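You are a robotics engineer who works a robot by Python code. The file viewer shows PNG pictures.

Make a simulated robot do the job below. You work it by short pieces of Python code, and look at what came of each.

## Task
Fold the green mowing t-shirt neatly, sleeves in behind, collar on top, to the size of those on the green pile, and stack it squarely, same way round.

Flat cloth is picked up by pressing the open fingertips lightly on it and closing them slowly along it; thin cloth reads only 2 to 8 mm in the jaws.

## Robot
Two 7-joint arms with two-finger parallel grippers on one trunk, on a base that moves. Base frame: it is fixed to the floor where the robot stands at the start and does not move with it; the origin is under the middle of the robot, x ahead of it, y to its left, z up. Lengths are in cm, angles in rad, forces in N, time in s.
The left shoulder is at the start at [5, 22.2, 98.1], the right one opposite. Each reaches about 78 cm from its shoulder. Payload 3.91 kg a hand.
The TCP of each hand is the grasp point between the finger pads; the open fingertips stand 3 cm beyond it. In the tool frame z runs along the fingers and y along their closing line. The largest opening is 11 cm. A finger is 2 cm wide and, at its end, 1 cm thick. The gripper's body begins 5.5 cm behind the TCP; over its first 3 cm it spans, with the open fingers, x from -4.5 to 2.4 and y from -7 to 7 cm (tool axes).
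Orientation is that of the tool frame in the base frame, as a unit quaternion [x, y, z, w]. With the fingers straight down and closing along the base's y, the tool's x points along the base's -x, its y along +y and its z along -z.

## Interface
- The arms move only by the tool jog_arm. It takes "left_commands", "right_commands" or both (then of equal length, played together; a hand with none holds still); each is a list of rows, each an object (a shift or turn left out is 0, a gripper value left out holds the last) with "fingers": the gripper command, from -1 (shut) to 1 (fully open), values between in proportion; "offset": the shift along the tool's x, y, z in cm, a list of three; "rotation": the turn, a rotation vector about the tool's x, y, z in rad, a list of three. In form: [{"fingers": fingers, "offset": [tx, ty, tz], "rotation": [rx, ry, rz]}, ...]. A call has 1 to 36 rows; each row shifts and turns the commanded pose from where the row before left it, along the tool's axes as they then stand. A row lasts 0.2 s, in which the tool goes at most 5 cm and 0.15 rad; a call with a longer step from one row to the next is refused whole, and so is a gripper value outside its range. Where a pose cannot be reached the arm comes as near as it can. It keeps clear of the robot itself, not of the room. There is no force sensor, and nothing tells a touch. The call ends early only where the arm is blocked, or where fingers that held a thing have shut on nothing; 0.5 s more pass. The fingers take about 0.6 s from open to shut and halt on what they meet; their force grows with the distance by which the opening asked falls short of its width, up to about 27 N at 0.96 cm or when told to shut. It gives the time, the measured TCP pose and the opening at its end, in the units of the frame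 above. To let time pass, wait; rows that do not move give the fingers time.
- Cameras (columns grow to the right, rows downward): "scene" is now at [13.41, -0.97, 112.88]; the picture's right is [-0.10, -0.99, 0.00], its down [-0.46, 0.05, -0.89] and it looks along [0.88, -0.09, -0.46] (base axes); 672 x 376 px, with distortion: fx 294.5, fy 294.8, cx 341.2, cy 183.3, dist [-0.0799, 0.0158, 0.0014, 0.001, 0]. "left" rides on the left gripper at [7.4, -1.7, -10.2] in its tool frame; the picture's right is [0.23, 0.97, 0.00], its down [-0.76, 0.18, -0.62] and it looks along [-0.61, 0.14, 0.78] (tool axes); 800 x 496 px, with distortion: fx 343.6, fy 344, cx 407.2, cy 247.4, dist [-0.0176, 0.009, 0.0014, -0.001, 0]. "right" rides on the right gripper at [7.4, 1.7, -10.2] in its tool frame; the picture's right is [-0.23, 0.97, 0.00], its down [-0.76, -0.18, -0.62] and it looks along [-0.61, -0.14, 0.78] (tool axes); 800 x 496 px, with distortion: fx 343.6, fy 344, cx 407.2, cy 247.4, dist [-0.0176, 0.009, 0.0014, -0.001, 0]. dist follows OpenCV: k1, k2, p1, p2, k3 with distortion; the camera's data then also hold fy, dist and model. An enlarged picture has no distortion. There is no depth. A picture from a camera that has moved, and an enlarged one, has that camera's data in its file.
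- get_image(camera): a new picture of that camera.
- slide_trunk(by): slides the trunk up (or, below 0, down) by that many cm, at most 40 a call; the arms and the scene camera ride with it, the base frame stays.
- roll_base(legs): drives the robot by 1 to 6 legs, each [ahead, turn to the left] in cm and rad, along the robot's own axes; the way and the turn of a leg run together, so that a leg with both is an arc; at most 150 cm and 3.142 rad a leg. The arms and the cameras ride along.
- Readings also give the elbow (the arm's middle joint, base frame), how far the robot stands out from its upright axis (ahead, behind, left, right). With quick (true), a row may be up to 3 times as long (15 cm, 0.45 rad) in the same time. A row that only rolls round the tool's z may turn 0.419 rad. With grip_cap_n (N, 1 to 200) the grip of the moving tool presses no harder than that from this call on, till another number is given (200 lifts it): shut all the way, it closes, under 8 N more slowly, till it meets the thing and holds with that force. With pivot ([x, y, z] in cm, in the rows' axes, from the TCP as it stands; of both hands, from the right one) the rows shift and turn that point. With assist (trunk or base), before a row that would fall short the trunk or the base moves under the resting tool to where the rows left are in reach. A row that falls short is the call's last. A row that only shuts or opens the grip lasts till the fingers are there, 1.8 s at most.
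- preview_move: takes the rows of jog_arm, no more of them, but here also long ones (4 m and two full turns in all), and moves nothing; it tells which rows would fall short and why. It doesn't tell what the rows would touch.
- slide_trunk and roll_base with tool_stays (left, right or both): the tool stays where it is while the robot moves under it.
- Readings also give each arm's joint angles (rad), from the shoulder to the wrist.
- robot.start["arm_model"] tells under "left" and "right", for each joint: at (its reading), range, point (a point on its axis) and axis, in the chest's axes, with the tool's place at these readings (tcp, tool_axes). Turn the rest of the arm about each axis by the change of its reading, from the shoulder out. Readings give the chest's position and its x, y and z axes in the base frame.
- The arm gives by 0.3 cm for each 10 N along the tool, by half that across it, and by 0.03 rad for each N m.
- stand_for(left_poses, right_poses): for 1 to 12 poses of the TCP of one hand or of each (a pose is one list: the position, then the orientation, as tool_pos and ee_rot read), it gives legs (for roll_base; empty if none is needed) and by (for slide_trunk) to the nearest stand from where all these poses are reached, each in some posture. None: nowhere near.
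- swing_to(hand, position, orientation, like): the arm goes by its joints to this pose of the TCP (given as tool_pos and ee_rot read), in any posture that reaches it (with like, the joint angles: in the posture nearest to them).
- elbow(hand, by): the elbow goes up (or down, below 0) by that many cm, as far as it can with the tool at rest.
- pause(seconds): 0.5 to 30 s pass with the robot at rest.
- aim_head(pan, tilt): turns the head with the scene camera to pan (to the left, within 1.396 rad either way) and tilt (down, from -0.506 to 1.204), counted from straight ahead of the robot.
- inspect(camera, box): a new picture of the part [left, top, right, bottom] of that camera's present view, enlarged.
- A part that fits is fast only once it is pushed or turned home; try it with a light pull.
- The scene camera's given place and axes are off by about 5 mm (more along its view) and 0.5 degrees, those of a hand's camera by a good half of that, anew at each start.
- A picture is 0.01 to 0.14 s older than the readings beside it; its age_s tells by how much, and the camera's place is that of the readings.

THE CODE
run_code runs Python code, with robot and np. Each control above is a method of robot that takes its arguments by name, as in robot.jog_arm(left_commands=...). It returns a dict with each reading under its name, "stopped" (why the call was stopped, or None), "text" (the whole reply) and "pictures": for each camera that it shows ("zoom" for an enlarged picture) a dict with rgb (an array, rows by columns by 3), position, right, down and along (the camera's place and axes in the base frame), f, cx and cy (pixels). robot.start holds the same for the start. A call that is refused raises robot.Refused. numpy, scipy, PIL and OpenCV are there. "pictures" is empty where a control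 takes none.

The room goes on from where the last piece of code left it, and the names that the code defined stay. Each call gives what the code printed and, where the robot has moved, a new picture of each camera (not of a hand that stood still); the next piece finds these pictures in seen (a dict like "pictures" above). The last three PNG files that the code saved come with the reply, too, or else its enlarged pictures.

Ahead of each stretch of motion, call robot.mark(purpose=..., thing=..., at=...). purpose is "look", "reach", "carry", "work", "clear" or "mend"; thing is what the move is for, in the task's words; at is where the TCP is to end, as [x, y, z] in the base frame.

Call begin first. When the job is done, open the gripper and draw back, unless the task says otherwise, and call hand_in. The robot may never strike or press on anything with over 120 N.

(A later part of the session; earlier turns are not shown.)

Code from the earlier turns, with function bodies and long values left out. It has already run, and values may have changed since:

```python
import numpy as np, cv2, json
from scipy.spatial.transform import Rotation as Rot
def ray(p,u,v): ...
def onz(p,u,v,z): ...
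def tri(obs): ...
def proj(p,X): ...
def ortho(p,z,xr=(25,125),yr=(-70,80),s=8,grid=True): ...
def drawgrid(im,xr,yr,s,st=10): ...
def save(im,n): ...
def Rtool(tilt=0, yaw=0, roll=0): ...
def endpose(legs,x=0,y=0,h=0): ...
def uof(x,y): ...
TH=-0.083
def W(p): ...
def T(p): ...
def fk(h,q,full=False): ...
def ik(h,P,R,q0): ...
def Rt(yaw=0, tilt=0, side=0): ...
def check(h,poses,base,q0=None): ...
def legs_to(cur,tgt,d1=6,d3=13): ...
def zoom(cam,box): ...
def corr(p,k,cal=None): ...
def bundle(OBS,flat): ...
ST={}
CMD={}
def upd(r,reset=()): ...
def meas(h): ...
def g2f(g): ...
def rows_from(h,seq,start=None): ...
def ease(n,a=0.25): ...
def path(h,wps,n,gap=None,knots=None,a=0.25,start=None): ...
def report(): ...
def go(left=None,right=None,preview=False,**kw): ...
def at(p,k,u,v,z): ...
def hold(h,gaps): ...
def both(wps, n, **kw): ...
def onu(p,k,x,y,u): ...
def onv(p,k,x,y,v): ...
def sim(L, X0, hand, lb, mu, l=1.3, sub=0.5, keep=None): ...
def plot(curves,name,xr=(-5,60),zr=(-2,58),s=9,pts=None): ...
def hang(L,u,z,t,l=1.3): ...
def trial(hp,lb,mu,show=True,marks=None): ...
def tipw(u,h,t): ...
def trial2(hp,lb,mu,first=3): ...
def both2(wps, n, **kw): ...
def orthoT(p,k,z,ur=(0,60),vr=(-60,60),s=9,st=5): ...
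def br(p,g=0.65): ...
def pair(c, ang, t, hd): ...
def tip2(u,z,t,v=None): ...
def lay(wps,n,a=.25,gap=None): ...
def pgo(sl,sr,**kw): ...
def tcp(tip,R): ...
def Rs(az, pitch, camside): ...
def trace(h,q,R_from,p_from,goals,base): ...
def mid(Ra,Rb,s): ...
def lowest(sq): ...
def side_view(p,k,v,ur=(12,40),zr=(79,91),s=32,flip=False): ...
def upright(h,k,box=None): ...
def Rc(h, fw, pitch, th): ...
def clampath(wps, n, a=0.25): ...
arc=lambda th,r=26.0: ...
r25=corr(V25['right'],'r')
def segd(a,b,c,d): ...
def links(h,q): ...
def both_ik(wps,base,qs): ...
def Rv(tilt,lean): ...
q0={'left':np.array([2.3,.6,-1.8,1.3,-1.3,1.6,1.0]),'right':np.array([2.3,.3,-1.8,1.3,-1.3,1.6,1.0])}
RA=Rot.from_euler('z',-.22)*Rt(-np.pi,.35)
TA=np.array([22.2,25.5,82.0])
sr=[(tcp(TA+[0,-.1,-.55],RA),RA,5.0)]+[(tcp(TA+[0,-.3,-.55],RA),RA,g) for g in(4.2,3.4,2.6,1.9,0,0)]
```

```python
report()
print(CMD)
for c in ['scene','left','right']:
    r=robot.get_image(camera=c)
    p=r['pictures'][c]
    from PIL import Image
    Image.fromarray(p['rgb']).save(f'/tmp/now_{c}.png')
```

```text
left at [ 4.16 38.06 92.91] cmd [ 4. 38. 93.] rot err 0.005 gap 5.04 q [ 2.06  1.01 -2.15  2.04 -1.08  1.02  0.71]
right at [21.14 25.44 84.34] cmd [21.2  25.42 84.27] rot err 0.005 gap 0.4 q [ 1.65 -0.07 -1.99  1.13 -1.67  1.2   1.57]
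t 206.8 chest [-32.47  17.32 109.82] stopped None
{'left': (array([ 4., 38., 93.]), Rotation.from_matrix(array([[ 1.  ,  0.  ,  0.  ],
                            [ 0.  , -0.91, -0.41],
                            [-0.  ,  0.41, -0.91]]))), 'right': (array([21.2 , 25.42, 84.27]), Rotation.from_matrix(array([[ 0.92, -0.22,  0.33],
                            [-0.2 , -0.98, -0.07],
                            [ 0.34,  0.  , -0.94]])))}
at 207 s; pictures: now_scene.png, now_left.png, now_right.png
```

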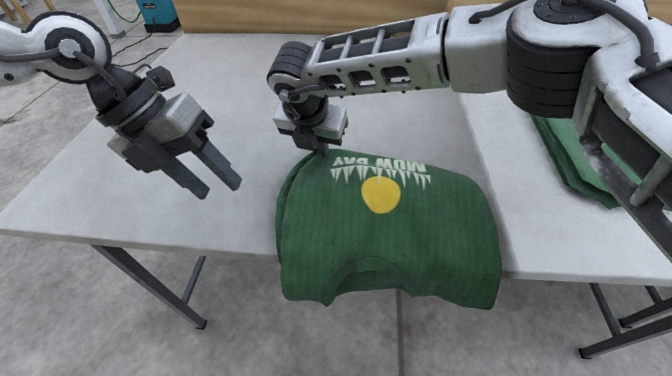

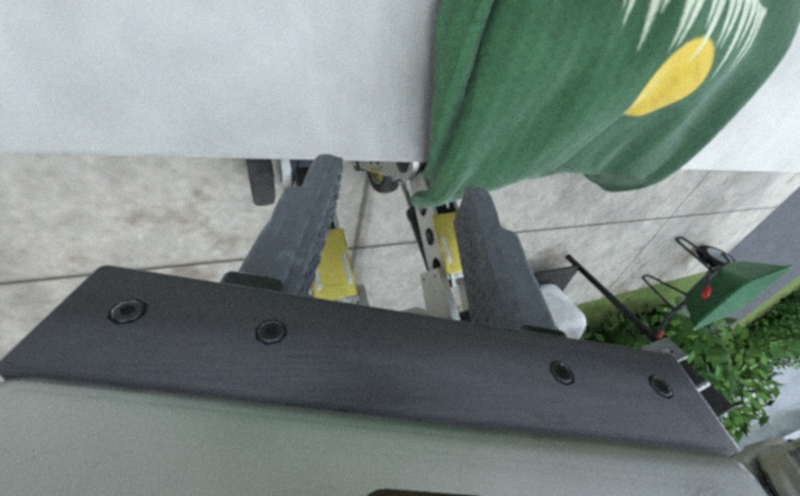

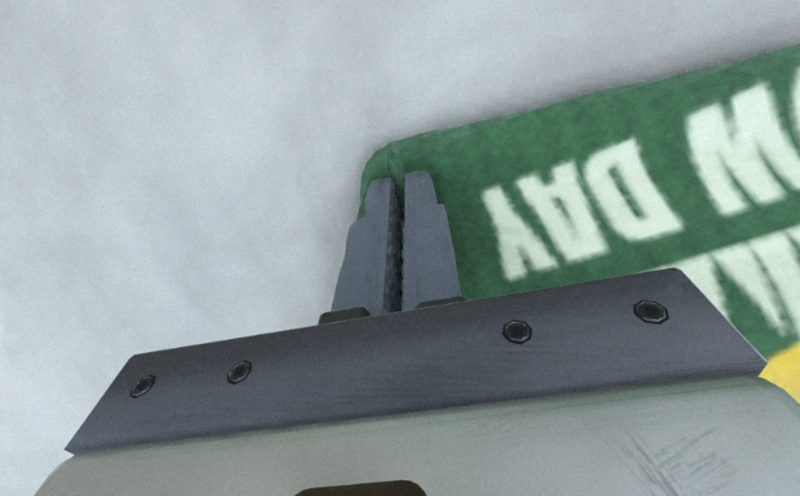

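```python
z1=zoom('scene',[250,110,530,330]);save(br(z1,0.7) if not isinstance(br(z1,0.7),dict) else br(z1,0.7)['rgb'],'/tmp/z1.png')
z2=zoom('right',[320,110,500,260]);save(br(z2,0.7),'/tmp/z2.png')
z3=zoom('scene',[270,115,360,205]);save(br(z3,0.7),'/tmp/z3.png')
```

```text
at 207 s; pictures: z1.png, z2.png, z3.png
```

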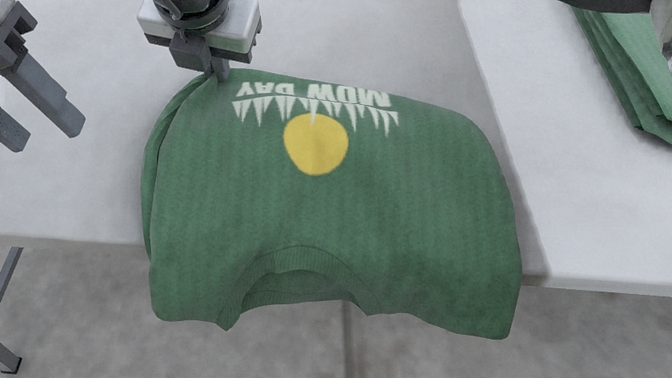

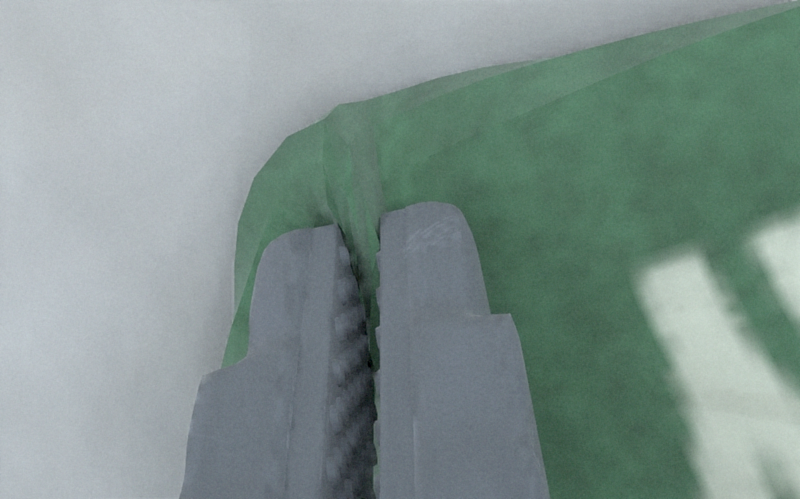

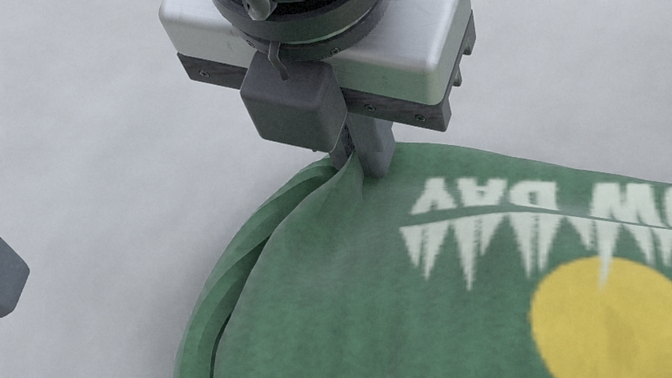

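```python
pR,RA=CMD['right']
robot.mark(purpose='mend',thing='green mowing t-shirt',at=list(W(pR+[13,1,3])))
r=go(right=path('right',[(pR+[1.5,0,3],RA)],4))
if not r['stopped']:
    r=robot.roll_base(legs=[[11.5,0]]);upd(r,('left','right'));report()
```

```text
left at [ 4.17 38.07 92.91] cmd [ 4. 38. 93.] rot err 0.005 gap 5.04 q [ 2.06  1.01 -2.15  2.04 -1.08  1.02  0.71]
right at [22.62 25.5  87.28] cmd [22.7  25.42 87.27] rot err 0.006 gap 0.38 q [ 1.69 -0.07 -1.95  1.06 -1.63  1.24  1.49]
t 208.2 chest [-32.46  17.33 109.82] stopped None
left at [16.2  39.02 92.78] cmd [16.2  39.02 92.78] rot err 0.000 gap 5.04 q [ 2.06  1.01 -2.15  2.04 -1.08  1.02  0.71]
right at [34.7  26.36 87.09] cmd [34.7  26.36 87.09] rot err 0.000 gap 0.38 q [ 1.69 -0.07 -1.95  1.06 -1.63  1.24  1.49]
t 209.3 chest [-20.4   18.34 109.82] stopped None
at 209 s; pictures: scene, right, left
```

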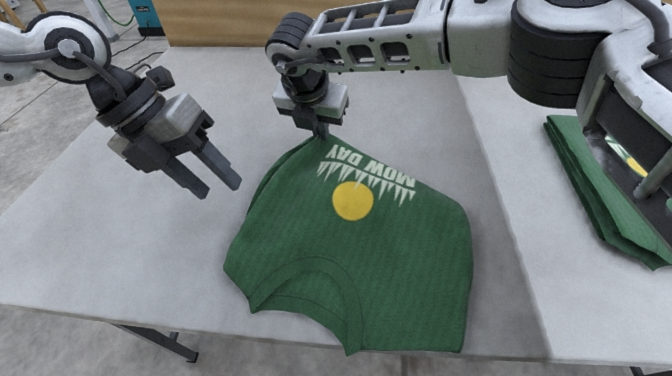

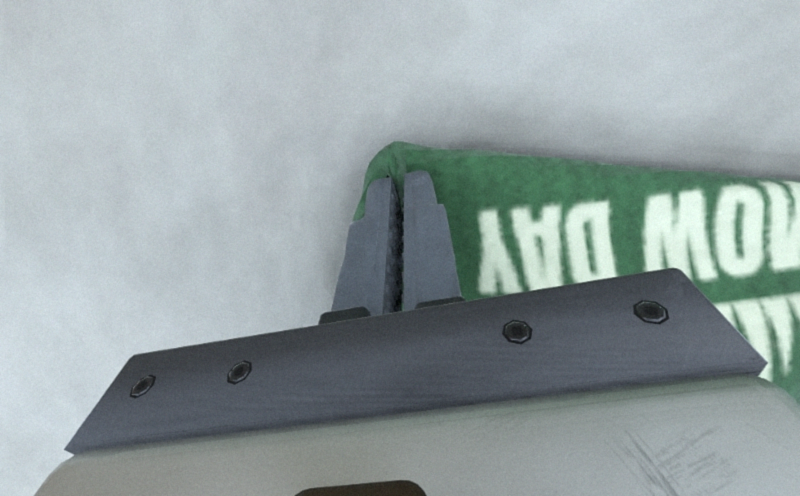

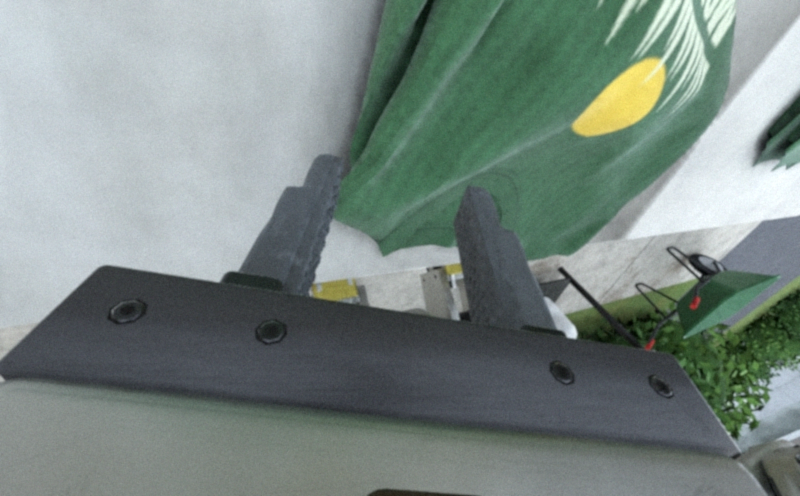

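```python
z1=zoom('scene',[200,120,380,320]);save(br(z1,0.65),'/tmp/z1.png')
z2=zoom('left',[280,0,540,260]);save(br(z2,0.65),'/tmp/z2.png')
o=orthoT(seen['scene'],'s',81.3,(-5,45),(-15,45),14);save(o,'/tmp/z3.png')
```

```text
at 210 s; pictures: z1.png, z2.png, z3.png
```

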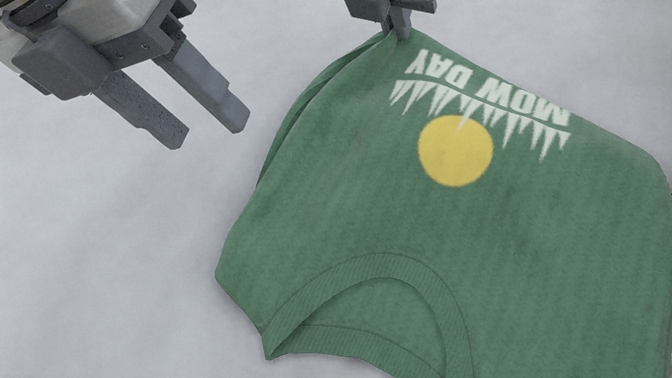

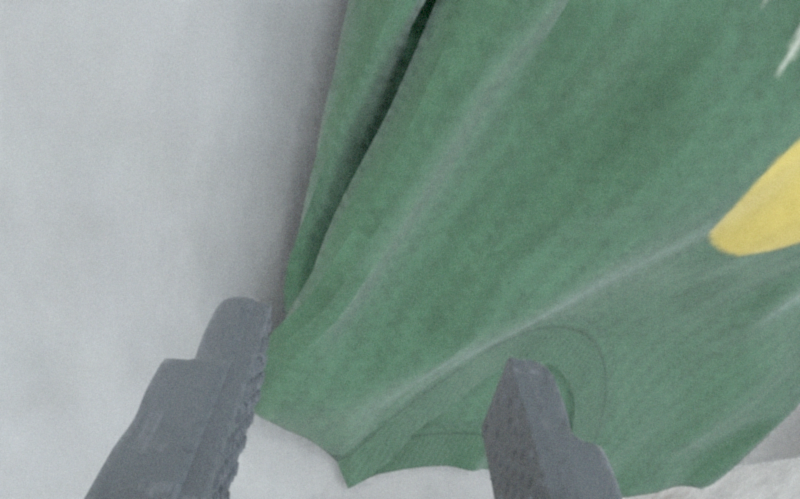

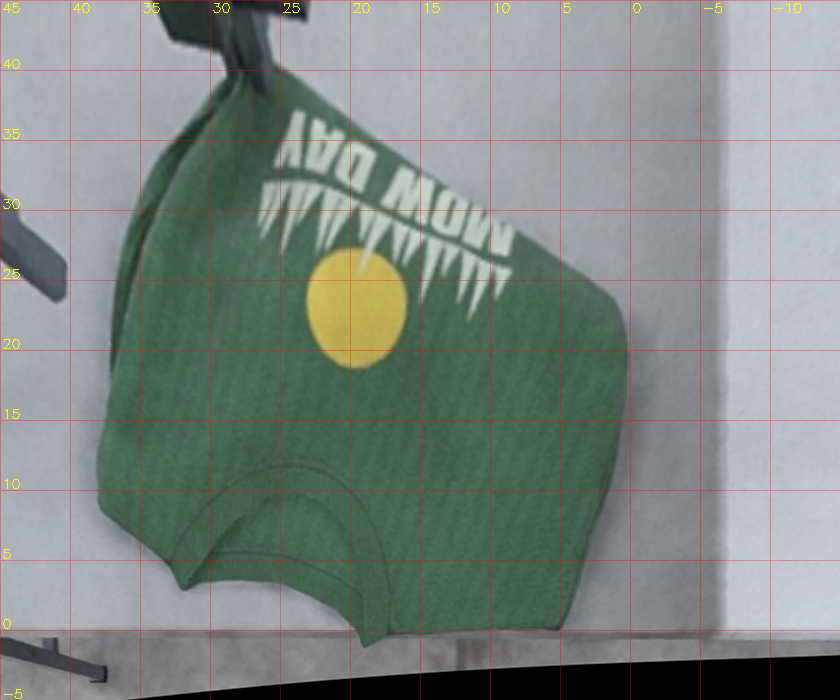

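```python
s1=corr(z1,'s');l1=corr(z2,'l')
print('corner',T(tri([(s1,215,277),(l1,258,411)])[0]) if isinstance(tri([(s1,215,277),(l1,258,411)]),tuple) else T(tri([(s1,215,277),(l1,258,411)])))
def TT(obs):
    r=tri(obs)
    return (np.round(T(r[0]),1),r[1:]) if isinstance(r,tuple) else np.round(T(r),1)
print('neck tip',TT([(s1,268,360),(l1,349,486)]))
print('vanish',TT([(s1,256,190),(l1,285,316)]))
z4=zoom('left',[320,60,440,240]);save(br(z4,0.55),'/tmp/z1.png')
z5=zoom('scene',[215,190,285,290]);save(br(z5,0.55),'/tmp/z2.png')
o=orthoT(seen['left'],'l',81.3,(-5,45),(-15,45),14);save(o,'/tmp/z3.png')
print(T(seen['left']['position']))
```

```text
corner [ 8.58 37.63 81.51]
neck tip (array([ 3.1, 32.2, 80.3]), ([0.09, 0.09],))
vanish (array([14.6, 36.9, 83.9]), ([1.31, 1.31],))
[ 23.59  44.72 101.42]
at 210 s; pictures: z1.png, z2.png, z3.png
```

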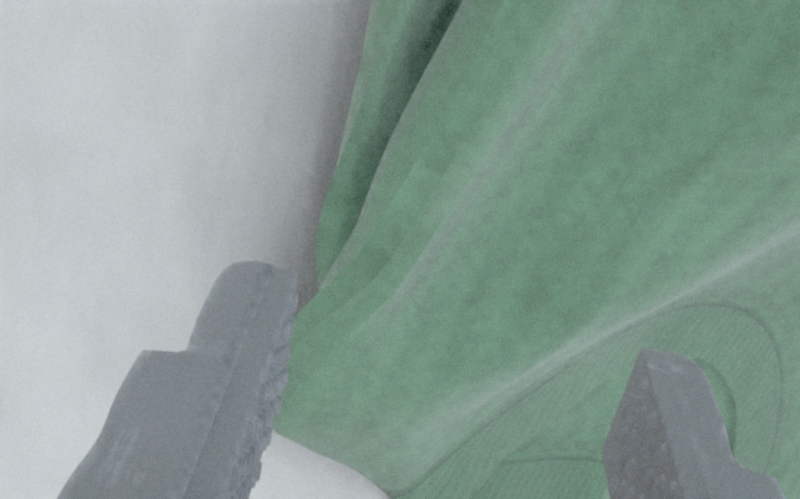

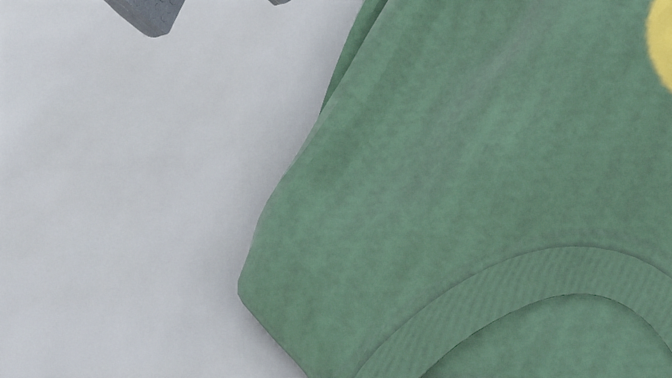

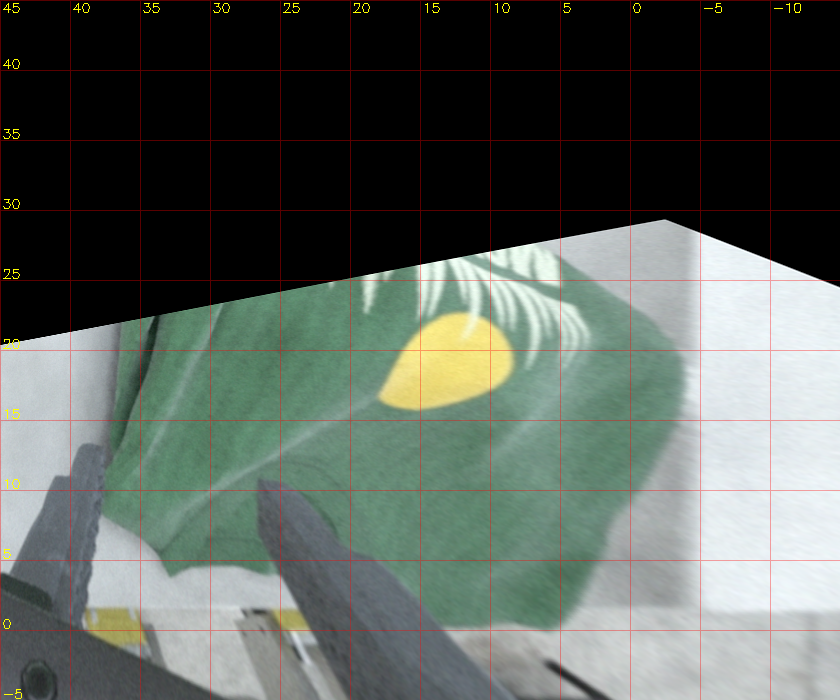

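```python
Rz=lambda a:Rot.from_euler('z',a)
RB=Rz(-.25)*Rt(np.pi,.22,-.17)
eo=np.array([np.sin(.25),np.cos(.25),0])
def corners(R,g):
    out={}
    for sgn in(1,-1):
        C=np.array([[x,sgn*y,3] for x in(-1,1) for y in(g/2,g/2+1)])
        Cw=R.apply(C);out['outer' if Cw[:,:2].mean(0)@eo[:2]>R.apply([0,0,3])[:2]@eo[:2] else 'inner']=Cw
    return out
def pinch_pose(inner_xy,R,g,zo=80.15,zi=80.6):
    c=corners(R,g);z=max(zo-c['outer'][:,2].min(),zi-c['inner'][:,2].min())
    yv=R.apply([0,1,0]);yv=yv*np.sign(yv@eo)
    off=R.apply([0,0,3])-yv*g/2
    return np.array([inner_xy[0]-off[0],inner_xy[1]-off[1],z])
inn=np.array([15.0,32.9])
for g in(5.8,4,3,2,1):
    p=pinch_pose(inn,RB,g);c=corners(RB,g);print(g,p.round(2),(c['outer']+p).round(1)[:,1].min(),(c['outer']+p)[:,2].min().round(2),(c['inner']+p)[:,2].min().round(2))
p0=pinch_pose(inn,RB,5.8)
sl=path('left',[(p0+[0,0.6,4],RB),(p0,RB)],8,gap=5.8)
print(robot.preview_move(left_commands=rows_from('left',sl))['text'])
robot.mark(purpose='reach',thing='green mowing t-shirt',at=list(W(p0)))
r=go(left=sl)
```

```text
5.8 [15.2  36.31 83.91] 38.2 80.15 81.3
4 [14.98 35.45 83.76] 36.5 80.15 81.0
3 [14.85 34.97 83.67] 35.6 80.15 80.83
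2 [14.73 34.5  83.59] 34.6 80.15 80.66
1 [14.61 34.02 83.62] 33.6 80.26 80.6
every row is in reach
left at [14.99 36.32 83.97] cmd [15.2  36.31 83.91] rot err 0.004 gap 5.64 q [ 1.84  0.87 -2.18  2.19 -1.77  0.88  1.03]
right at [34.47 26.38 87.25] cmd [34.7  26.36 87.09] rot err 0.004 gap 0.38 q [ 1.68 -0.07 -1.96  1.06 -1.63  1.24  1.49]
t 212.0 chest [-20.66  18.33 109.92] stopped None
at 212 s; pictures: scene, left
```

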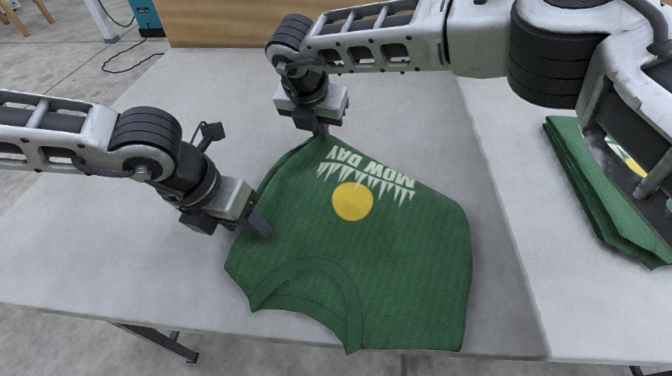

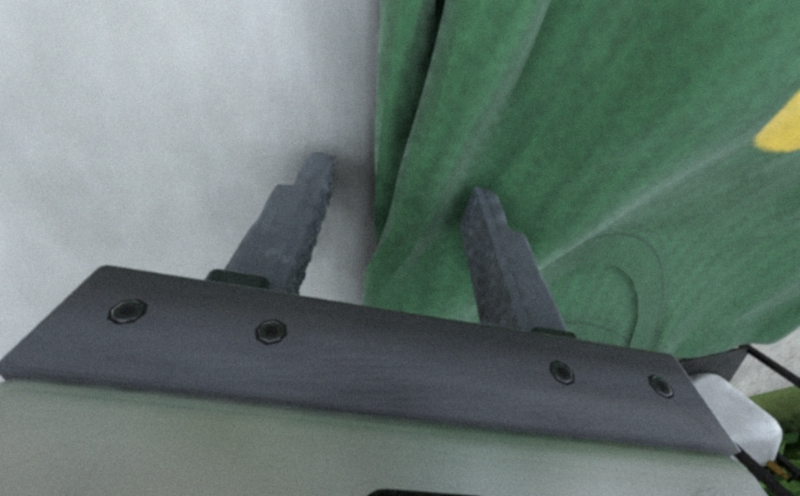

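```python
gs=[5.2,4.6,4.0,3.4,2.8,2.2,1.6,1.1]
sl=[(pinch_pose(inn+[0.05,0.15],RB,g),RB,g) for g in gs]
sl+=[(sl[-1][0]+[0,0,0.02],RB,0.0),(sl[-1][0]+[0,0,0.04],RB,0.0)]
robot.mark(purpose='work',thing='green mowing t-shirt',at=list(W(sl[-1][0])))
r=go(left=sl)
z2=zoom('left',[310,90,510,290]);save(br(z2,0.6),'/tmp/z2.png')
z1=zoom('scene',[200,170,310,280]);save(br(z1,0.6),'/tmp/z1.png')
```

```text
left at [14.5  34.22 83.83] cmd [14.67 34.22 83.65] rot err 0.007 gap 0.48 q [ 1.81  0.81 -2.15  2.21 -1.82  0.9   1.14]
right at [34.46 26.38 87.27] cmd [34.7  26.36 87.09] rot err 0.004 gap 0.38 q [ 1.68 -0.07 -1.96  1.06 -1.63  1.24  1.49]
t 215.0 chest [-20.67  18.32 109.92] stopped None
at 215 s; pictures: scene, left, z2.png, z1.png
```

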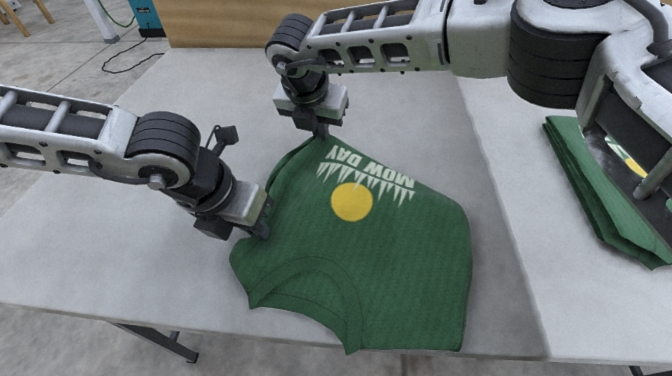

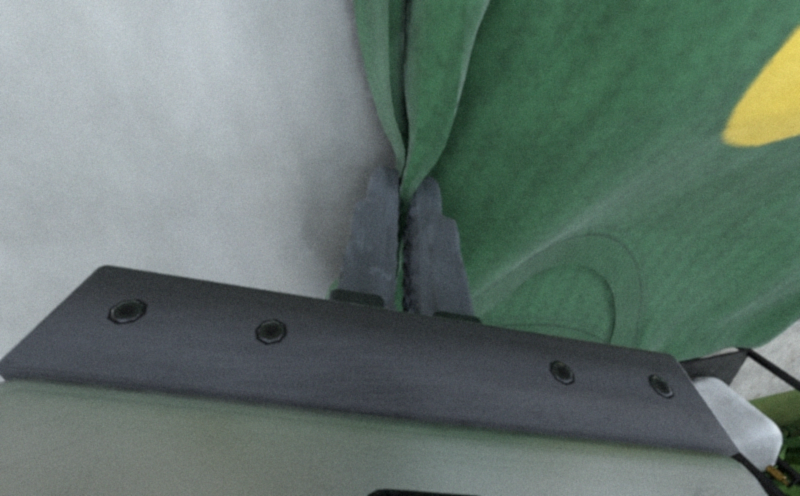

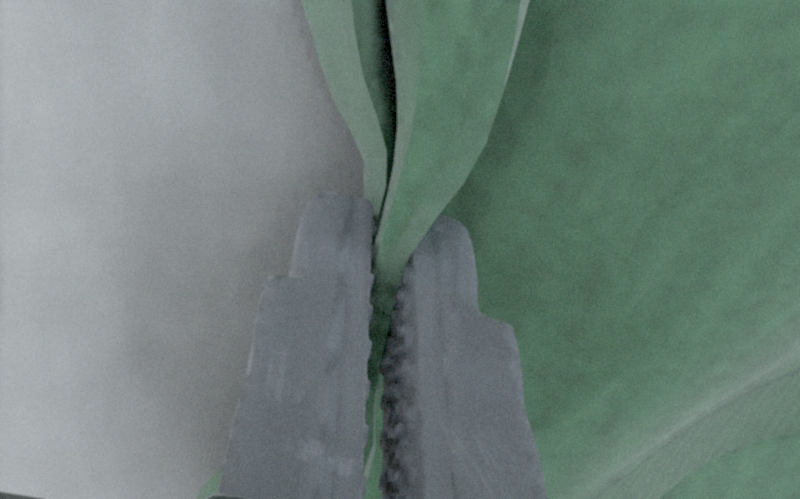

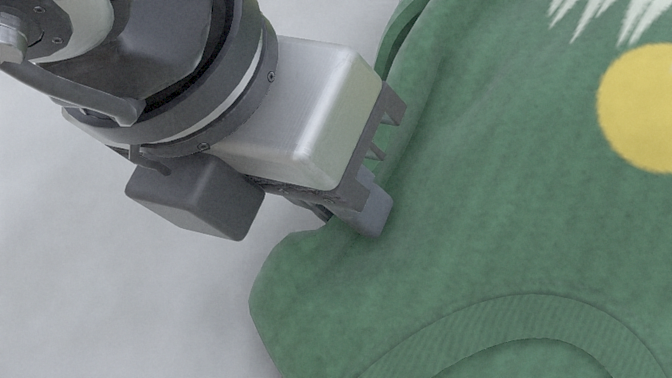

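```python
print(ST['trunk travel left (down, up)'],ST['robot x, y, heading'],ST['stands out'])
qs={h:np.array(ST[h+'_joint angles']) for h in('left','right')}
tipof=lambda h:CMD[h][0]+CMD[h][1].apply([0,0,3])
print(tipof('left'),tipof('right'))
bx=T([*ST['robot x, y, heading'][:2],0]);hd=ST['robot x, y, heading'][2]-TH;print(bx,hd)
b=[bx[0],bx[1],0,hd]
def wp(name,zc,l,r,tl,tr,ll=0,lr=0,yaw=0): return (name,zc,{'left':(l,Rz(yaw)*Rv(tl,ll)),'right':(r,Rz(yaw)*Rv(tr,lr))})
both_ik([wp('a',110,(15.5,31,92),(36.5,25,93),.25,.35,-.1,0,-.2),
         wp('b',110,(16,27,108),(38.3,25,108),.4,.5,0,0,-.05),
         wp('c',110,(16.6,23.5,123),(39,25.4,123),.5,.7,0,0,.085),
         wp('c2',110,(16.6,23.5,123),(39,25.4,123),.6,.8,0,0,.085)],b,qs)
```

```text
[-34.0, 14.2] [26.08, 20.02, -0.003] [60.0, 29.0, 50.0, 29.0]
[15.18 33.58 80.76] [35.68 26.14 84.26]
[-20.51  18.38   0.  ] 0.08
a | l err 0.0 [ 1.8  0.8 -1.7  2.2 -1.6  1.3  1.2] | r err 0.0 [ 1.8 -0.  -1.8  1.1 -1.7  1.4  1.4] gap 5.1
b | l err 0.0 [ 2.3  0.5 -1.7  2.1 -1.3  1.5  1.4] | r err 0.0 [ 2.  -0.  -1.7  1.  -1.5  1.5  1.1] gap 2.8
c | l err 0.0 [ 2.6  0.3 -1.6  1.6 -1.1  1.7  1.3] | r err 0.0 [ 2.2 -0.1 -1.7  0.7 -1.5  1.5  0.8] gap -1.2
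c2 | l err 0.0 [ 2.6  0.3 -1.6  1.7 -1.2  1.7  1.4] | r err 0.0 [ 2.2 -0.  -1.7  0.9 -1.6  1.4  0.9] gap -0.5
at 215 s; pictures: none, as the robot has not moved
```

```python
def rel(base_from,base_to,p):
    d=Rz(-base_from[2]).apply(np.array([p[0]-base_from[0],p[1]-base_from[1],0]));d=Rz(base_to[2]).apply(d)
    return (base_to[0]+d[0],base_to[1]+d[1],p[2])
for st in[(-17,-40,.3),(-17.5,-43,.35),(-19,-46,.45)]:
    print('stand',st);cur=(b[0],b[1],b[3]);yw=cur[2]-st[2]
    l,r_=rel(st,cur,(23.5,-25,123)),rel(st,cur,(46,-25,123));print(np.round(l,1),np.round(r_,1),yw)
    qs={h:np.array(ST[h+'_joint angles']) for h in('left','right')}
    w=[wp('a',110,(16,31,92),(37,24.5,93),.25,.35,-.1,0,-.25),wp('b',110,(18,28,108),(40,22,108),.4,.5,0,0,yw),wp('c',110,l,r_,.5,.7,0,0,yw)]
    # continue at the pile, expressed in the present stand
    for nm,zc,v,z,tl,tr,ll in[('land',124,-27,135,.5,.7,0),('mid',122,-40,124,.45,.6,-.1),('rev',120,-54,112,.4,.5,-.2),('back',116,-40,102,.3,.45,-.4),('end',112,-25,88,.25,.4,-.7)]:
        w.append(wp(nm,zc,rel(st,cur,(23.5,v,z)),rel(st,cur,(46,v,z)),tl,tr,ll,ll*.5,yw))
    both_ik(w,b,qs)
```

```text
stand (-17, -40, 0.3)
[ 22.3  24.2 123. ] [ 44.2  19.3 123. ] -0.21999999999999997
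a | l err 0.0 [ 1.8  0.8 -1.7  2.2 -1.6  1.3  1.1] | r err 0.0 [ 1.8 -0.  -1.8  1.  -1.7  1.4  1.4] gap 5.1
b | l err 0.0 [ 2.3  0.6 -1.6  2.  -1.3  1.4  1.1] | r err 0.0 [ 2.  -0.  -1.8  0.9 -1.5  1.5  1.2] gap 3.5
c | l err 0.0 [ 2.5  0.4 -1.6  1.5 -1.1  1.6  0.9] | r err 0.4 [ 2.2 -0.3 -1.6  0.2 -1.7  1.6  0.7] gap -2.2
land | l err 0.0 [ 2.4  0.3 -1.6  1.5 -1.2  1.5  1. ] | r err 0.0 [ 2.2 -0.1 -1.7  0.6 -1.6  1.5  0.9] gap -0.3
mid | l err 0.0 [ 2.3  0.  -1.6  1.6 -1.3  1.4  1.3] | r err 0.0 [ 2.2  0.5 -1.8  1.3 -1.6  1.5  1.1] gap 1.5
rev | l err 0.0 [ 2.1 -0.4 -1.6  1.3 -1.5  1.3  1.5] | r err 0.0 [ 2.   0.9 -1.8  1.6 -1.8  1.5  1. ] gap 2.9
back | l err 0.0 [ 1.8  0.2 -1.6  1.8 -1.6  1.1  1.4] | r err 0.0 [ 1.9  0.4 -1.9  1.3 -1.8  1.5  1.2] gap 4.2
end | l err 0.0 [ 1.3  0.8 -1.4  1.9 -1.5  0.9  0.7] | r err 1.3 [ 1.5 -0.4 -1.7  0.2 -2.   1.5  0.8] gap 4.6
stand (-17.5, -43, 0.35)
[ 23.8  24.8 123. ] [ 45.5  18.8 123. ] -0.26999999999999996
a | l err 0.0 [ 1.8  0.8 -1.7  2.2 -1.6  1.3  1.1] | r err 0.0 [ 1.8 -0.  -1.8  1.  -1.7  1.4  1.4] gap 5.1
b | l err 0.0 [ 2.2  0.6 -1.6  2.  -1.3  1.4  1.1] | r err 0.0 [ 2.  -0.  -1.8  0.9 -1.5  1.5  1.2] gap 3.1
c | l err 0.0 [ 2.4  0.4 -1.6  1.4 -1.1  1.6  0.8] | r err 1.4 [ 2.1 -0.3 -1.6  0.2 -1.7  1.5  0.7] gap -2.0
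land | l err 0.0 [ 2.4  0.3 -1.6  1.5 -1.2  1.5  0.9] | r err 0.0 [ 2.1 -0.2 -1.7  0.4 -1.7  1.6  0.9] gap -0.5
mid | l err 0.0 [ 2.3  0.1 -1.6  1.6 -1.3  1.4  1.2] | r err 0.0 [ 2.2  0.4 -1.8  1.3 -1.6  1.5  1.1] gap 1.6
rev | l err 0.0 [ 2.  -0.3 -1.6  1.4 -1.5  1.2  1.4] | r err 0.0 [ 2.   0.9 -1.8  1.6 -1.8  1.5  1. ] gap 3.1
back | l err 0.0 [ 1.7  0.2 -1.6  1.8 -1.6  1.1  1.3] | r err 0.0 [ 1.9  0.4 -1.9  1.3 -1.8  1.5  1.2] gap 4.2
end | l err 0.0 [ 1.3  0.7 -1.4  1.8 -1.4  0.9  0.6] | r err 2.4 [ 1.5 -0.4 -1.7  0.2 -2.   1.4  0.9] gap 4.8
stand (-19, -46, 0.45)
[ 26.7  22.6 123. ] [ 47.7  14.5 123. ] -0.37
a | l err 0.0 [ 1.8  0.8 -1.7  2.2 -1.6  1.3  1.1] | r err 0.0 [ 1.8 -0.  -1.8  1.  -1.7  1.4  1.4] gap 5.1
b | l err 0.0 [ 2.2  0.6 -1.6  2.  -1.3  1.4  1. ] | r err 0.0 [ 2.  -0.1 -1.8  0.8 -1.5  1.6  1.3] gap 2.4
c | l err 0.0 [ 2.4  0.3 -1.6  1.3 -1.1  1.5  0.6] | r err 2.1 [ 2.1 -0.2 -1.7  0.2 -1.8  1.5  0.8] gap -1.7
land | l err 0.0 [ 2.4  0.3 -1.6  1.4 -1.2  1.5  0.7] | r err 0.3 [ 2.1 -0.2 -1.7  0.2 -1.8  1.5  0.8] gap -1.6
mid | l err 0.0 [ 2.2  0.  -1.6  1.5 -1.3  1.3  1.1] | r err 0.0 [ 2.2  0.5 -1.9  1.2 -1.7  1.5  1.1] gap 1.7
rev | l err 0.0 [ 2.  -0.3 -1.6  1.3 -1.4  1.2  1.3] | r err 0.0 [ 2.   0.9 -1.8  1.6 -1.8  1.5  1.1] gap 3.2
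back | l err 0.0 [ 1.7  0.2 -1.6  1.7 -1.5  1.1  1.1] | r err 0.0 [ 1.9  0.4 -1.9  1.2 -1.8  1.5  1.2] gap 4.2
end | l err 0.0 [ 1.3  0.6 -1.4  1.5 -1.3  1.   0.4] | r err 3.2 [ 1.5 -0.3 -1.7  0.1 -2.   1.4  0.9] gap 5.0
at 215 s; pictures: none, as the robot has not moved
```

```python
for st in[(-15,-28,0),(-15.5,-33,.15)]:
  for LL in(-.35,):
    print('stand',st,LL);cur=(b[0],b[1],b[3]);yw=cur[2]-st[2]
    l,r_=rel(st,cur,(23.5,-25,123)),rel(st,cur,(46,-25,123));print(np.round(l,1),np.round(r_,1),yw)
    qs={h:np.array(ST[h+'_joint angles']) for h in('left','right')}
    w=[wp('a',110,(16,31,92),(37,24.5,93),.25,.35,-.2,0,-.25),wp('b',110,(17,28,108),(39,24,108),.35,.5,-.3,0,yw),wp('c',110,l,r_,.45,.65,LL,0,yw)]
    for nm,zc,v,z,tl,tr,ll in[('land',124,-27,135,.45,.65,LL),('mid',122,-40,124,.4,.55,LL),('rev',120,-54,112,.35,.5,LL),('back',116,-40,102,.3,.45,-.5),('end',112,-25,88,.25,.4,-.7)]:
        w.append(wp(nm,zc,rel(st,cur,(23.5,v,z)),rel(st,cur,(46,v,z)),tl,tr,ll,min(0,ll+.35),yw))
    both_ik(w,b,qs)
```

```text
stand (-15, -28, 0) -0.35
[ 17.6  24.4 123. ] [ 40.1  26.2 123. ] 0.08
a | l err 0.0 [ 1.7  0.8 -1.6  2.2 -1.6  1.2  1.1] | r err 0.0 [ 1.8 -0.  -1.8  1.  -1.7  1.4  1.4] gap 5.7
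b | l err 0.0 [ 2.2  0.7 -1.6  2.1 -1.3  1.4  1.5] | r err 0.0 [ 2.   0.1 -1.7  1.  -1.5  1.4  1. ] gap 7.6
c | l err 0.0 [ 2.4  0.5 -1.5  1.7 -1.1  1.5  1.4] | r err 0.0 [ 2.2 -0.3 -1.6  0.4 -1.5  1.5  0.7] gap -0.6
land | l err 0.0 [ 2.4  0.5 -1.5  1.7 -1.2  1.5  1.5] | r err 0.0 [ 2.2 -0.1 -1.7  0.7 -1.5  1.5  0.8] gap 0.9
mid | l err 0.0 [ 2.2  0.1 -1.5  1.7 -1.3  1.3  1.7] | r err 0.0 [ 2.1  0.4 -1.7  1.2 -1.5  1.4  0.8] gap 2.8
rev | l err 0.0 [ 2.  -0.4 -1.6  1.2 -1.5  1.2  1.7] | r err 0.0 [ 1.9  0.8 -1.7  1.4 -1.7  1.3  0.7] gap 1.5
back | l err 0.0 [ 1.8  0.2 -1.6  1.9 -1.8  1.1  1.9] | r err 0.0 [ 1.8  0.4 -1.8  1.3 -1.8  1.4  1. ] gap 5.4
end | l err 0.0 [ 1.3  0.9 -1.5  2.2 -2.   0.8  1.5] | r err 0.0 [ 1.5 -0.3 -1.7  0.5 -2.   1.5  0.9] gap 4.9
stand (-15.5, -33, 0.15) -0.35
[ 18.9  23.6 123. ] [ 41.4  22.1 123. ] -0.06999999999999999
a | l err 0.0 [ 1.7  0.8 -1.6  2.2 -1.6  1.2  1.1] | r err 0.0 [ 1.8 -0.  -1.8  1.  -1.7  1.4  1.4] gap 5.7
b | l err 0.0 [ 2.1  0.8 -1.5  2.1 -1.2  1.3  1.3] | r err 0.0 [ 2.  -0.  -1.7  1.  -1.5  1.5  1.1] gap 5.7
c | l err 0.0 [ 2.4  0.5 -1.5  1.6 -1.1  1.5  1.2] | r err 0.0 [ 2.2 -0.2 -1.7  0.4 -1.6  1.6  0.7] gap 0.6
land | l err 0.0 [ 2.3  0.5 -1.5  1.7 -1.1  1.4  1.3] | r err 0.0 [ 2.2 -0.  -1.7  0.7 -1.5  1.5  0.9] gap 2.1
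mid | l err 0.0 [ 2.2  0.1 -1.5  1.7 -1.3  1.3  1.6] | r err 0.0 [ 2.1  0.5 -1.8  1.3 -1.6  1.5  1. ] gap 4.4
rev | l err 0.0 [ 2.  -0.3 -1.6  1.3 -1.5  1.2  1.6] | r err 0.0 [ 1.9  0.9 -1.7  1.6 -1.7  1.4  0.8] gap 3.4
back | l err 0.0 [ 1.7  0.2 -1.6  1.9 -1.7  1.1  1.7] | r err 0.0 [ 1.8  0.5 -1.8  1.4 -1.8  1.4  1.1] gap 5.4
end | l err 0.0 [ 1.3  0.8 -1.5  2.1 -1.7  0.8  1.1] | r err 0.0 [ 1.5 -0.3 -1.7  0.5 -2.   1.5  0.9] gap 5.6
at 215 s; pictures: none, as the robot has not moved
```

```python
robot.mark(purpose='carry',thing='green mowing t-shirt',at=list(W(CMD['left'][0]+[0,0,14])))
r=robot.slide_trunk(by=14);upd(r,('left','right'));report()
```

```text
left at [14.49 34.18 97.67] cmd [14.49 34.18 97.67] rot err 0.000 gap 0.48 q [ 1.83  0.8  -2.17  2.21 -1.82  0.89  1.15]
right at [ 34.49  26.39 101.14] cmd [ 34.49  26.39 101.14] rot err 0.000 gap 0.38 q [ 1.69 -0.07 -1.95  1.06 -1.63  1.24  1.49]
t 217.4 chest [-20.63  18.33 123.71] stopped None
at 217 s; pictures: scene, right, left
```

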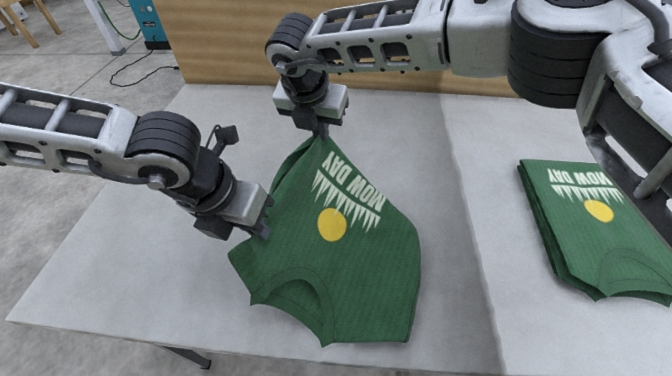

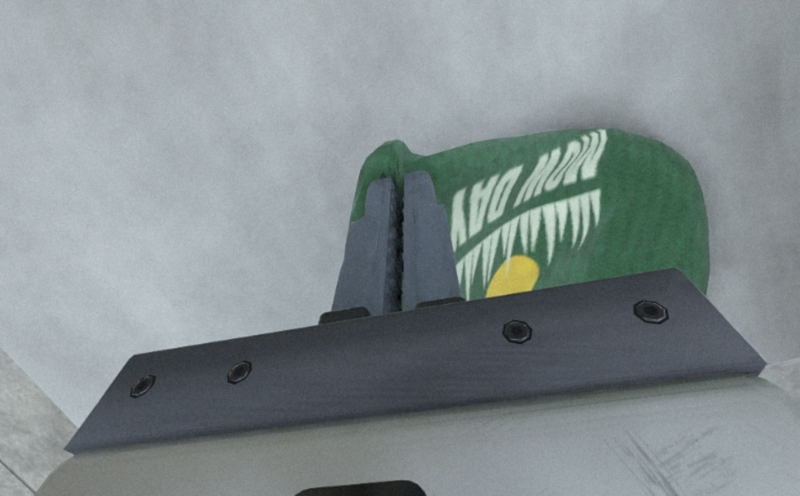

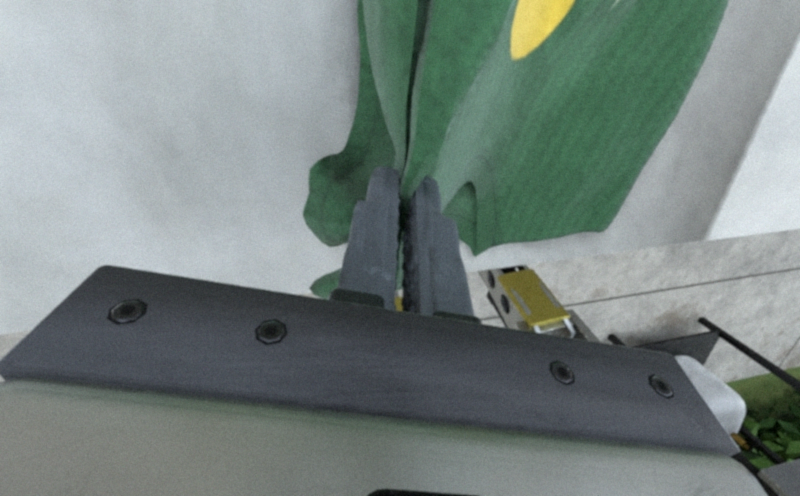

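```python
def P2(tip,R): return (tcp(tip,R),R)
yw=-.07
Rl1,Rr1=Rz(-.16)*Rv(.33,-.28),Rz(-.15)*Rv(.48,0)
Rl2,Rr2=Rz(yw)*Rv(.45,-.35),Rz(yw)*Rv(.63,0)
kn=np.array([0,.45,1])
sl=path('left',[P2((17.3,26,114),Rl1),P2((18.8,22,137),Rl2)],20,knots=kn)
sr=path('right',[P2((39.3,22.5,115),Rr1),P2((41.2,20.5,137),Rr2)],20,knots=kn)
print([round(float(np.linalg.norm(a[0]+a[1].apply([0,0,3])-c[0]-c[1].apply([0,0,3]))),1) for a,c in zip(sl,sr)])
robot.mark(purpose='carry',thing='green mowing t-shirt',at=list(W(sl[-1][0])))
r=pgo(sl,sr)
```

```text
[22.0, 22.0, 22.0, 22.1, 22.1, 22.1, 22.2, 22.3, 22.3, 22.3, 22.4, 22.4, 22.4, 22.5, 22.5, 22.5, 22.5, 22.5, 22.5, 22.5]
every row is in reach
left at [ 17.61  23.02 139.6 ] cmd [ 17.56  23.02 139.54] rot err 0.006 gap 0.48 q [ 2.43  0.47 -1.54  1.61 -1.03  1.42  1.2 ]
right at [ 39.45  20.56 139.47] cmd [ 39.44  20.62 139.42] rot err 0.008 gap 0.38 q [ 2.22 -0.14 -1.71  0.47 -1.52  1.58  0.74]
t 221.9 chest [-20.64  18.32 123.9 ] stopped None
at 222 s; pictures: scene, right, left
```

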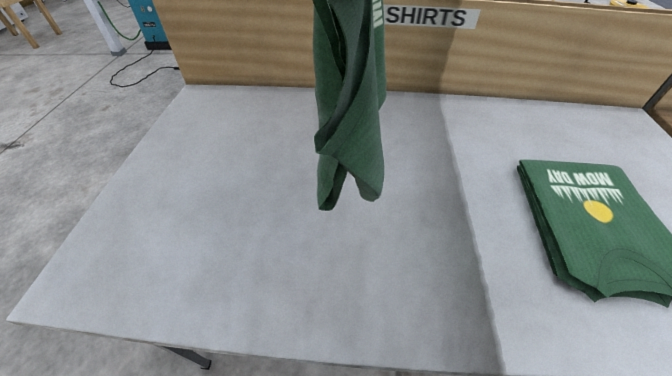

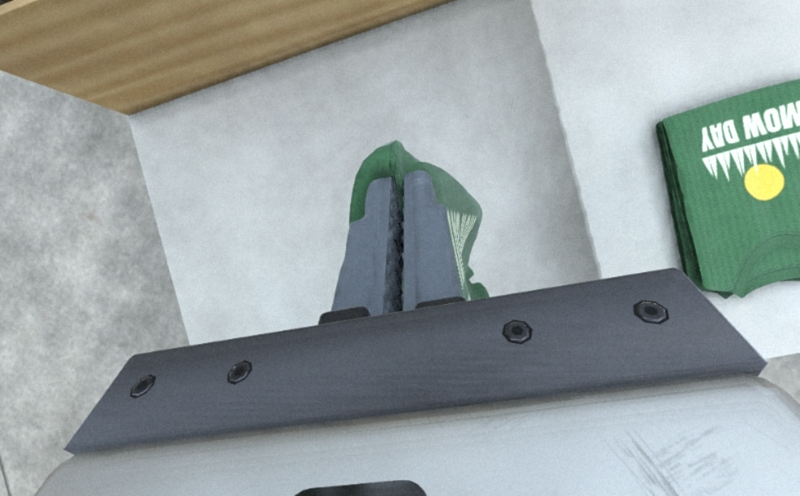

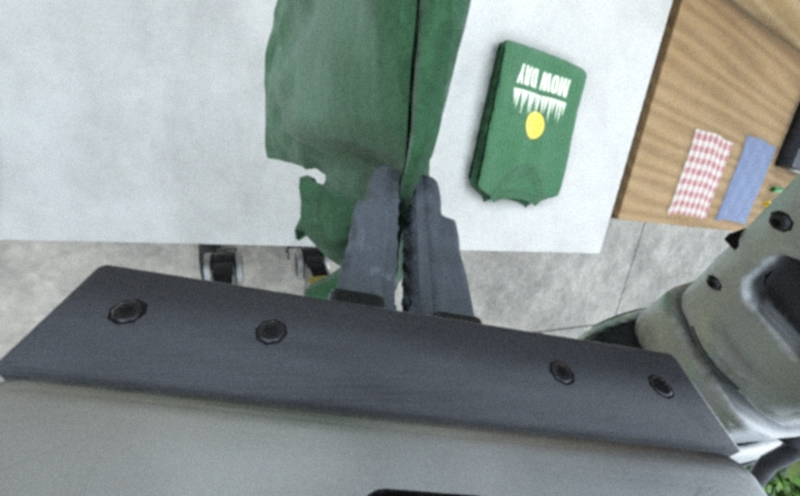

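```python
zs=zoom('scene',[240,0,460,220]);save(br(zs,0.6),'/tmp/z1.png')
zl=zoom('left',[230,0,530,310]);save(br(zl,0.7),'/tmp/z2.png')
zr=zoom('right',[320,120,520,320]);save(br(zr,0.7),'/tmp/z3.png')
print(T(seen['scene']['position']),ST['head pan, tilt'])
```

```text
[ -8.64  19.32 135.37] [0.0, 0.852]
at 223 s; pictures: z1.png, z2.png, z3.png
```

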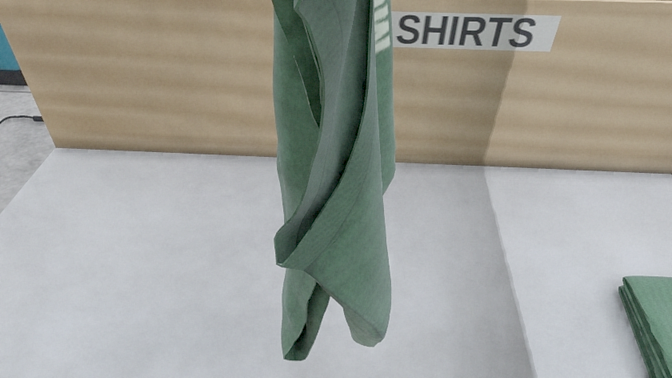

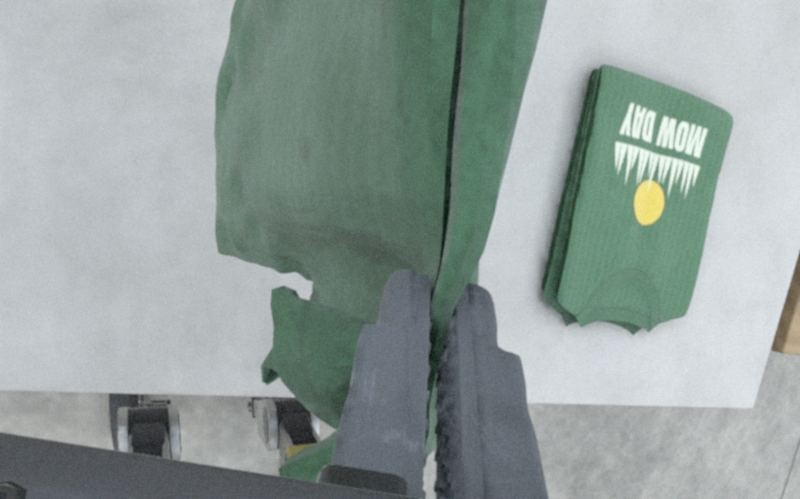

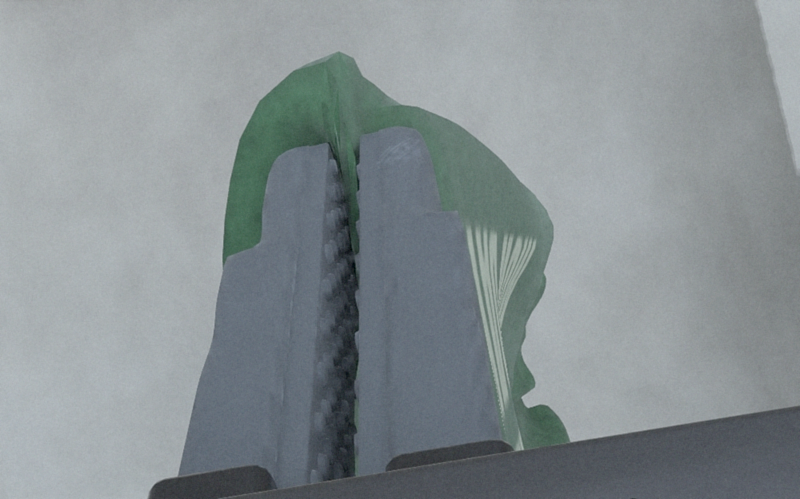

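```python
robot.mark(purpose='look',thing='green mowing t-shirt',at=list(W(CMD['left'][0])))
r=robot.aim_head(pan=0.0,tilt=0.52);upd(r)
ps=robot.get_image(camera='scene')['pictures']['scene']
z1=zoom('scene',[220,0,460,170]);save(br(z1,0.6),'/tmp/z1.png')
z2=zoom('scene',[220,150,460,330]);save(br(z2,0.6),'/tmp/z2.png')
S=corr(zs,'s');L=corr(zl,'l');Rr=corr(zr,'r')
print('neck',TT([(S,277,264),(L,265,383)]))
for sp in[(286,358),(305,359),(375,345),(330,297)]:
    for lp in[(275,288),(218,252),(300,275)]:
        print(sp,lp,TT([(S,*sp),(L,*lp)]))
```

```text
neck (array([ 11.5,  23.1, 116.9]), ([0.03, 0.03],))
(286, 358) (275, 288) (array([ 15.5,  22.3, 103.4]), ([1.61, 1.61],))
(286, 358) (218, 252) (array([18.2, 24.6, 98.6]), ([0.21, 0.21],))
(286, 358) (300, 275) (array([ 16.3,  21.4, 103.3]), ([2.73, 2.73],))
(305, 359) (275, 288) (array([ 15.7,  21.4, 102.6]), ([0.86, 0.86],))
(305, 359) (218, 252) (array([18.4, 23.7, 98.2]), ([1.08, 1.08],))
(305, 359) (300, 275) (array([ 16.6,  20.5, 102.3]), ([1.99, 1.99],))
(375, 345) (275, 288) (array([ 16.2,  18.6, 103.5]), ([2.14, 2.14],))
(375, 345) (218, 252) (array([ 18.2,  20.7, 101.3]), ([4.35, 4.35],))
(375, 345) (300, 275) (array([ 17.4,  17.4, 102.1]), ([1.1, 1.1],))
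(330, 297) (275, 288) (array([ 16.6,  21. , 108.8]), ([0.66, 0.66],))
(330, 297) (218, 252) (array([ 18.7,  22.9, 106.4]), ([2.48, 2.48],))
(330, 297) (300, 275) (array([ 17.6,  20.1, 108.2]), ([0.29, 0.29],))
at 224 s; pictures: scene, z1.png, z2.png
```

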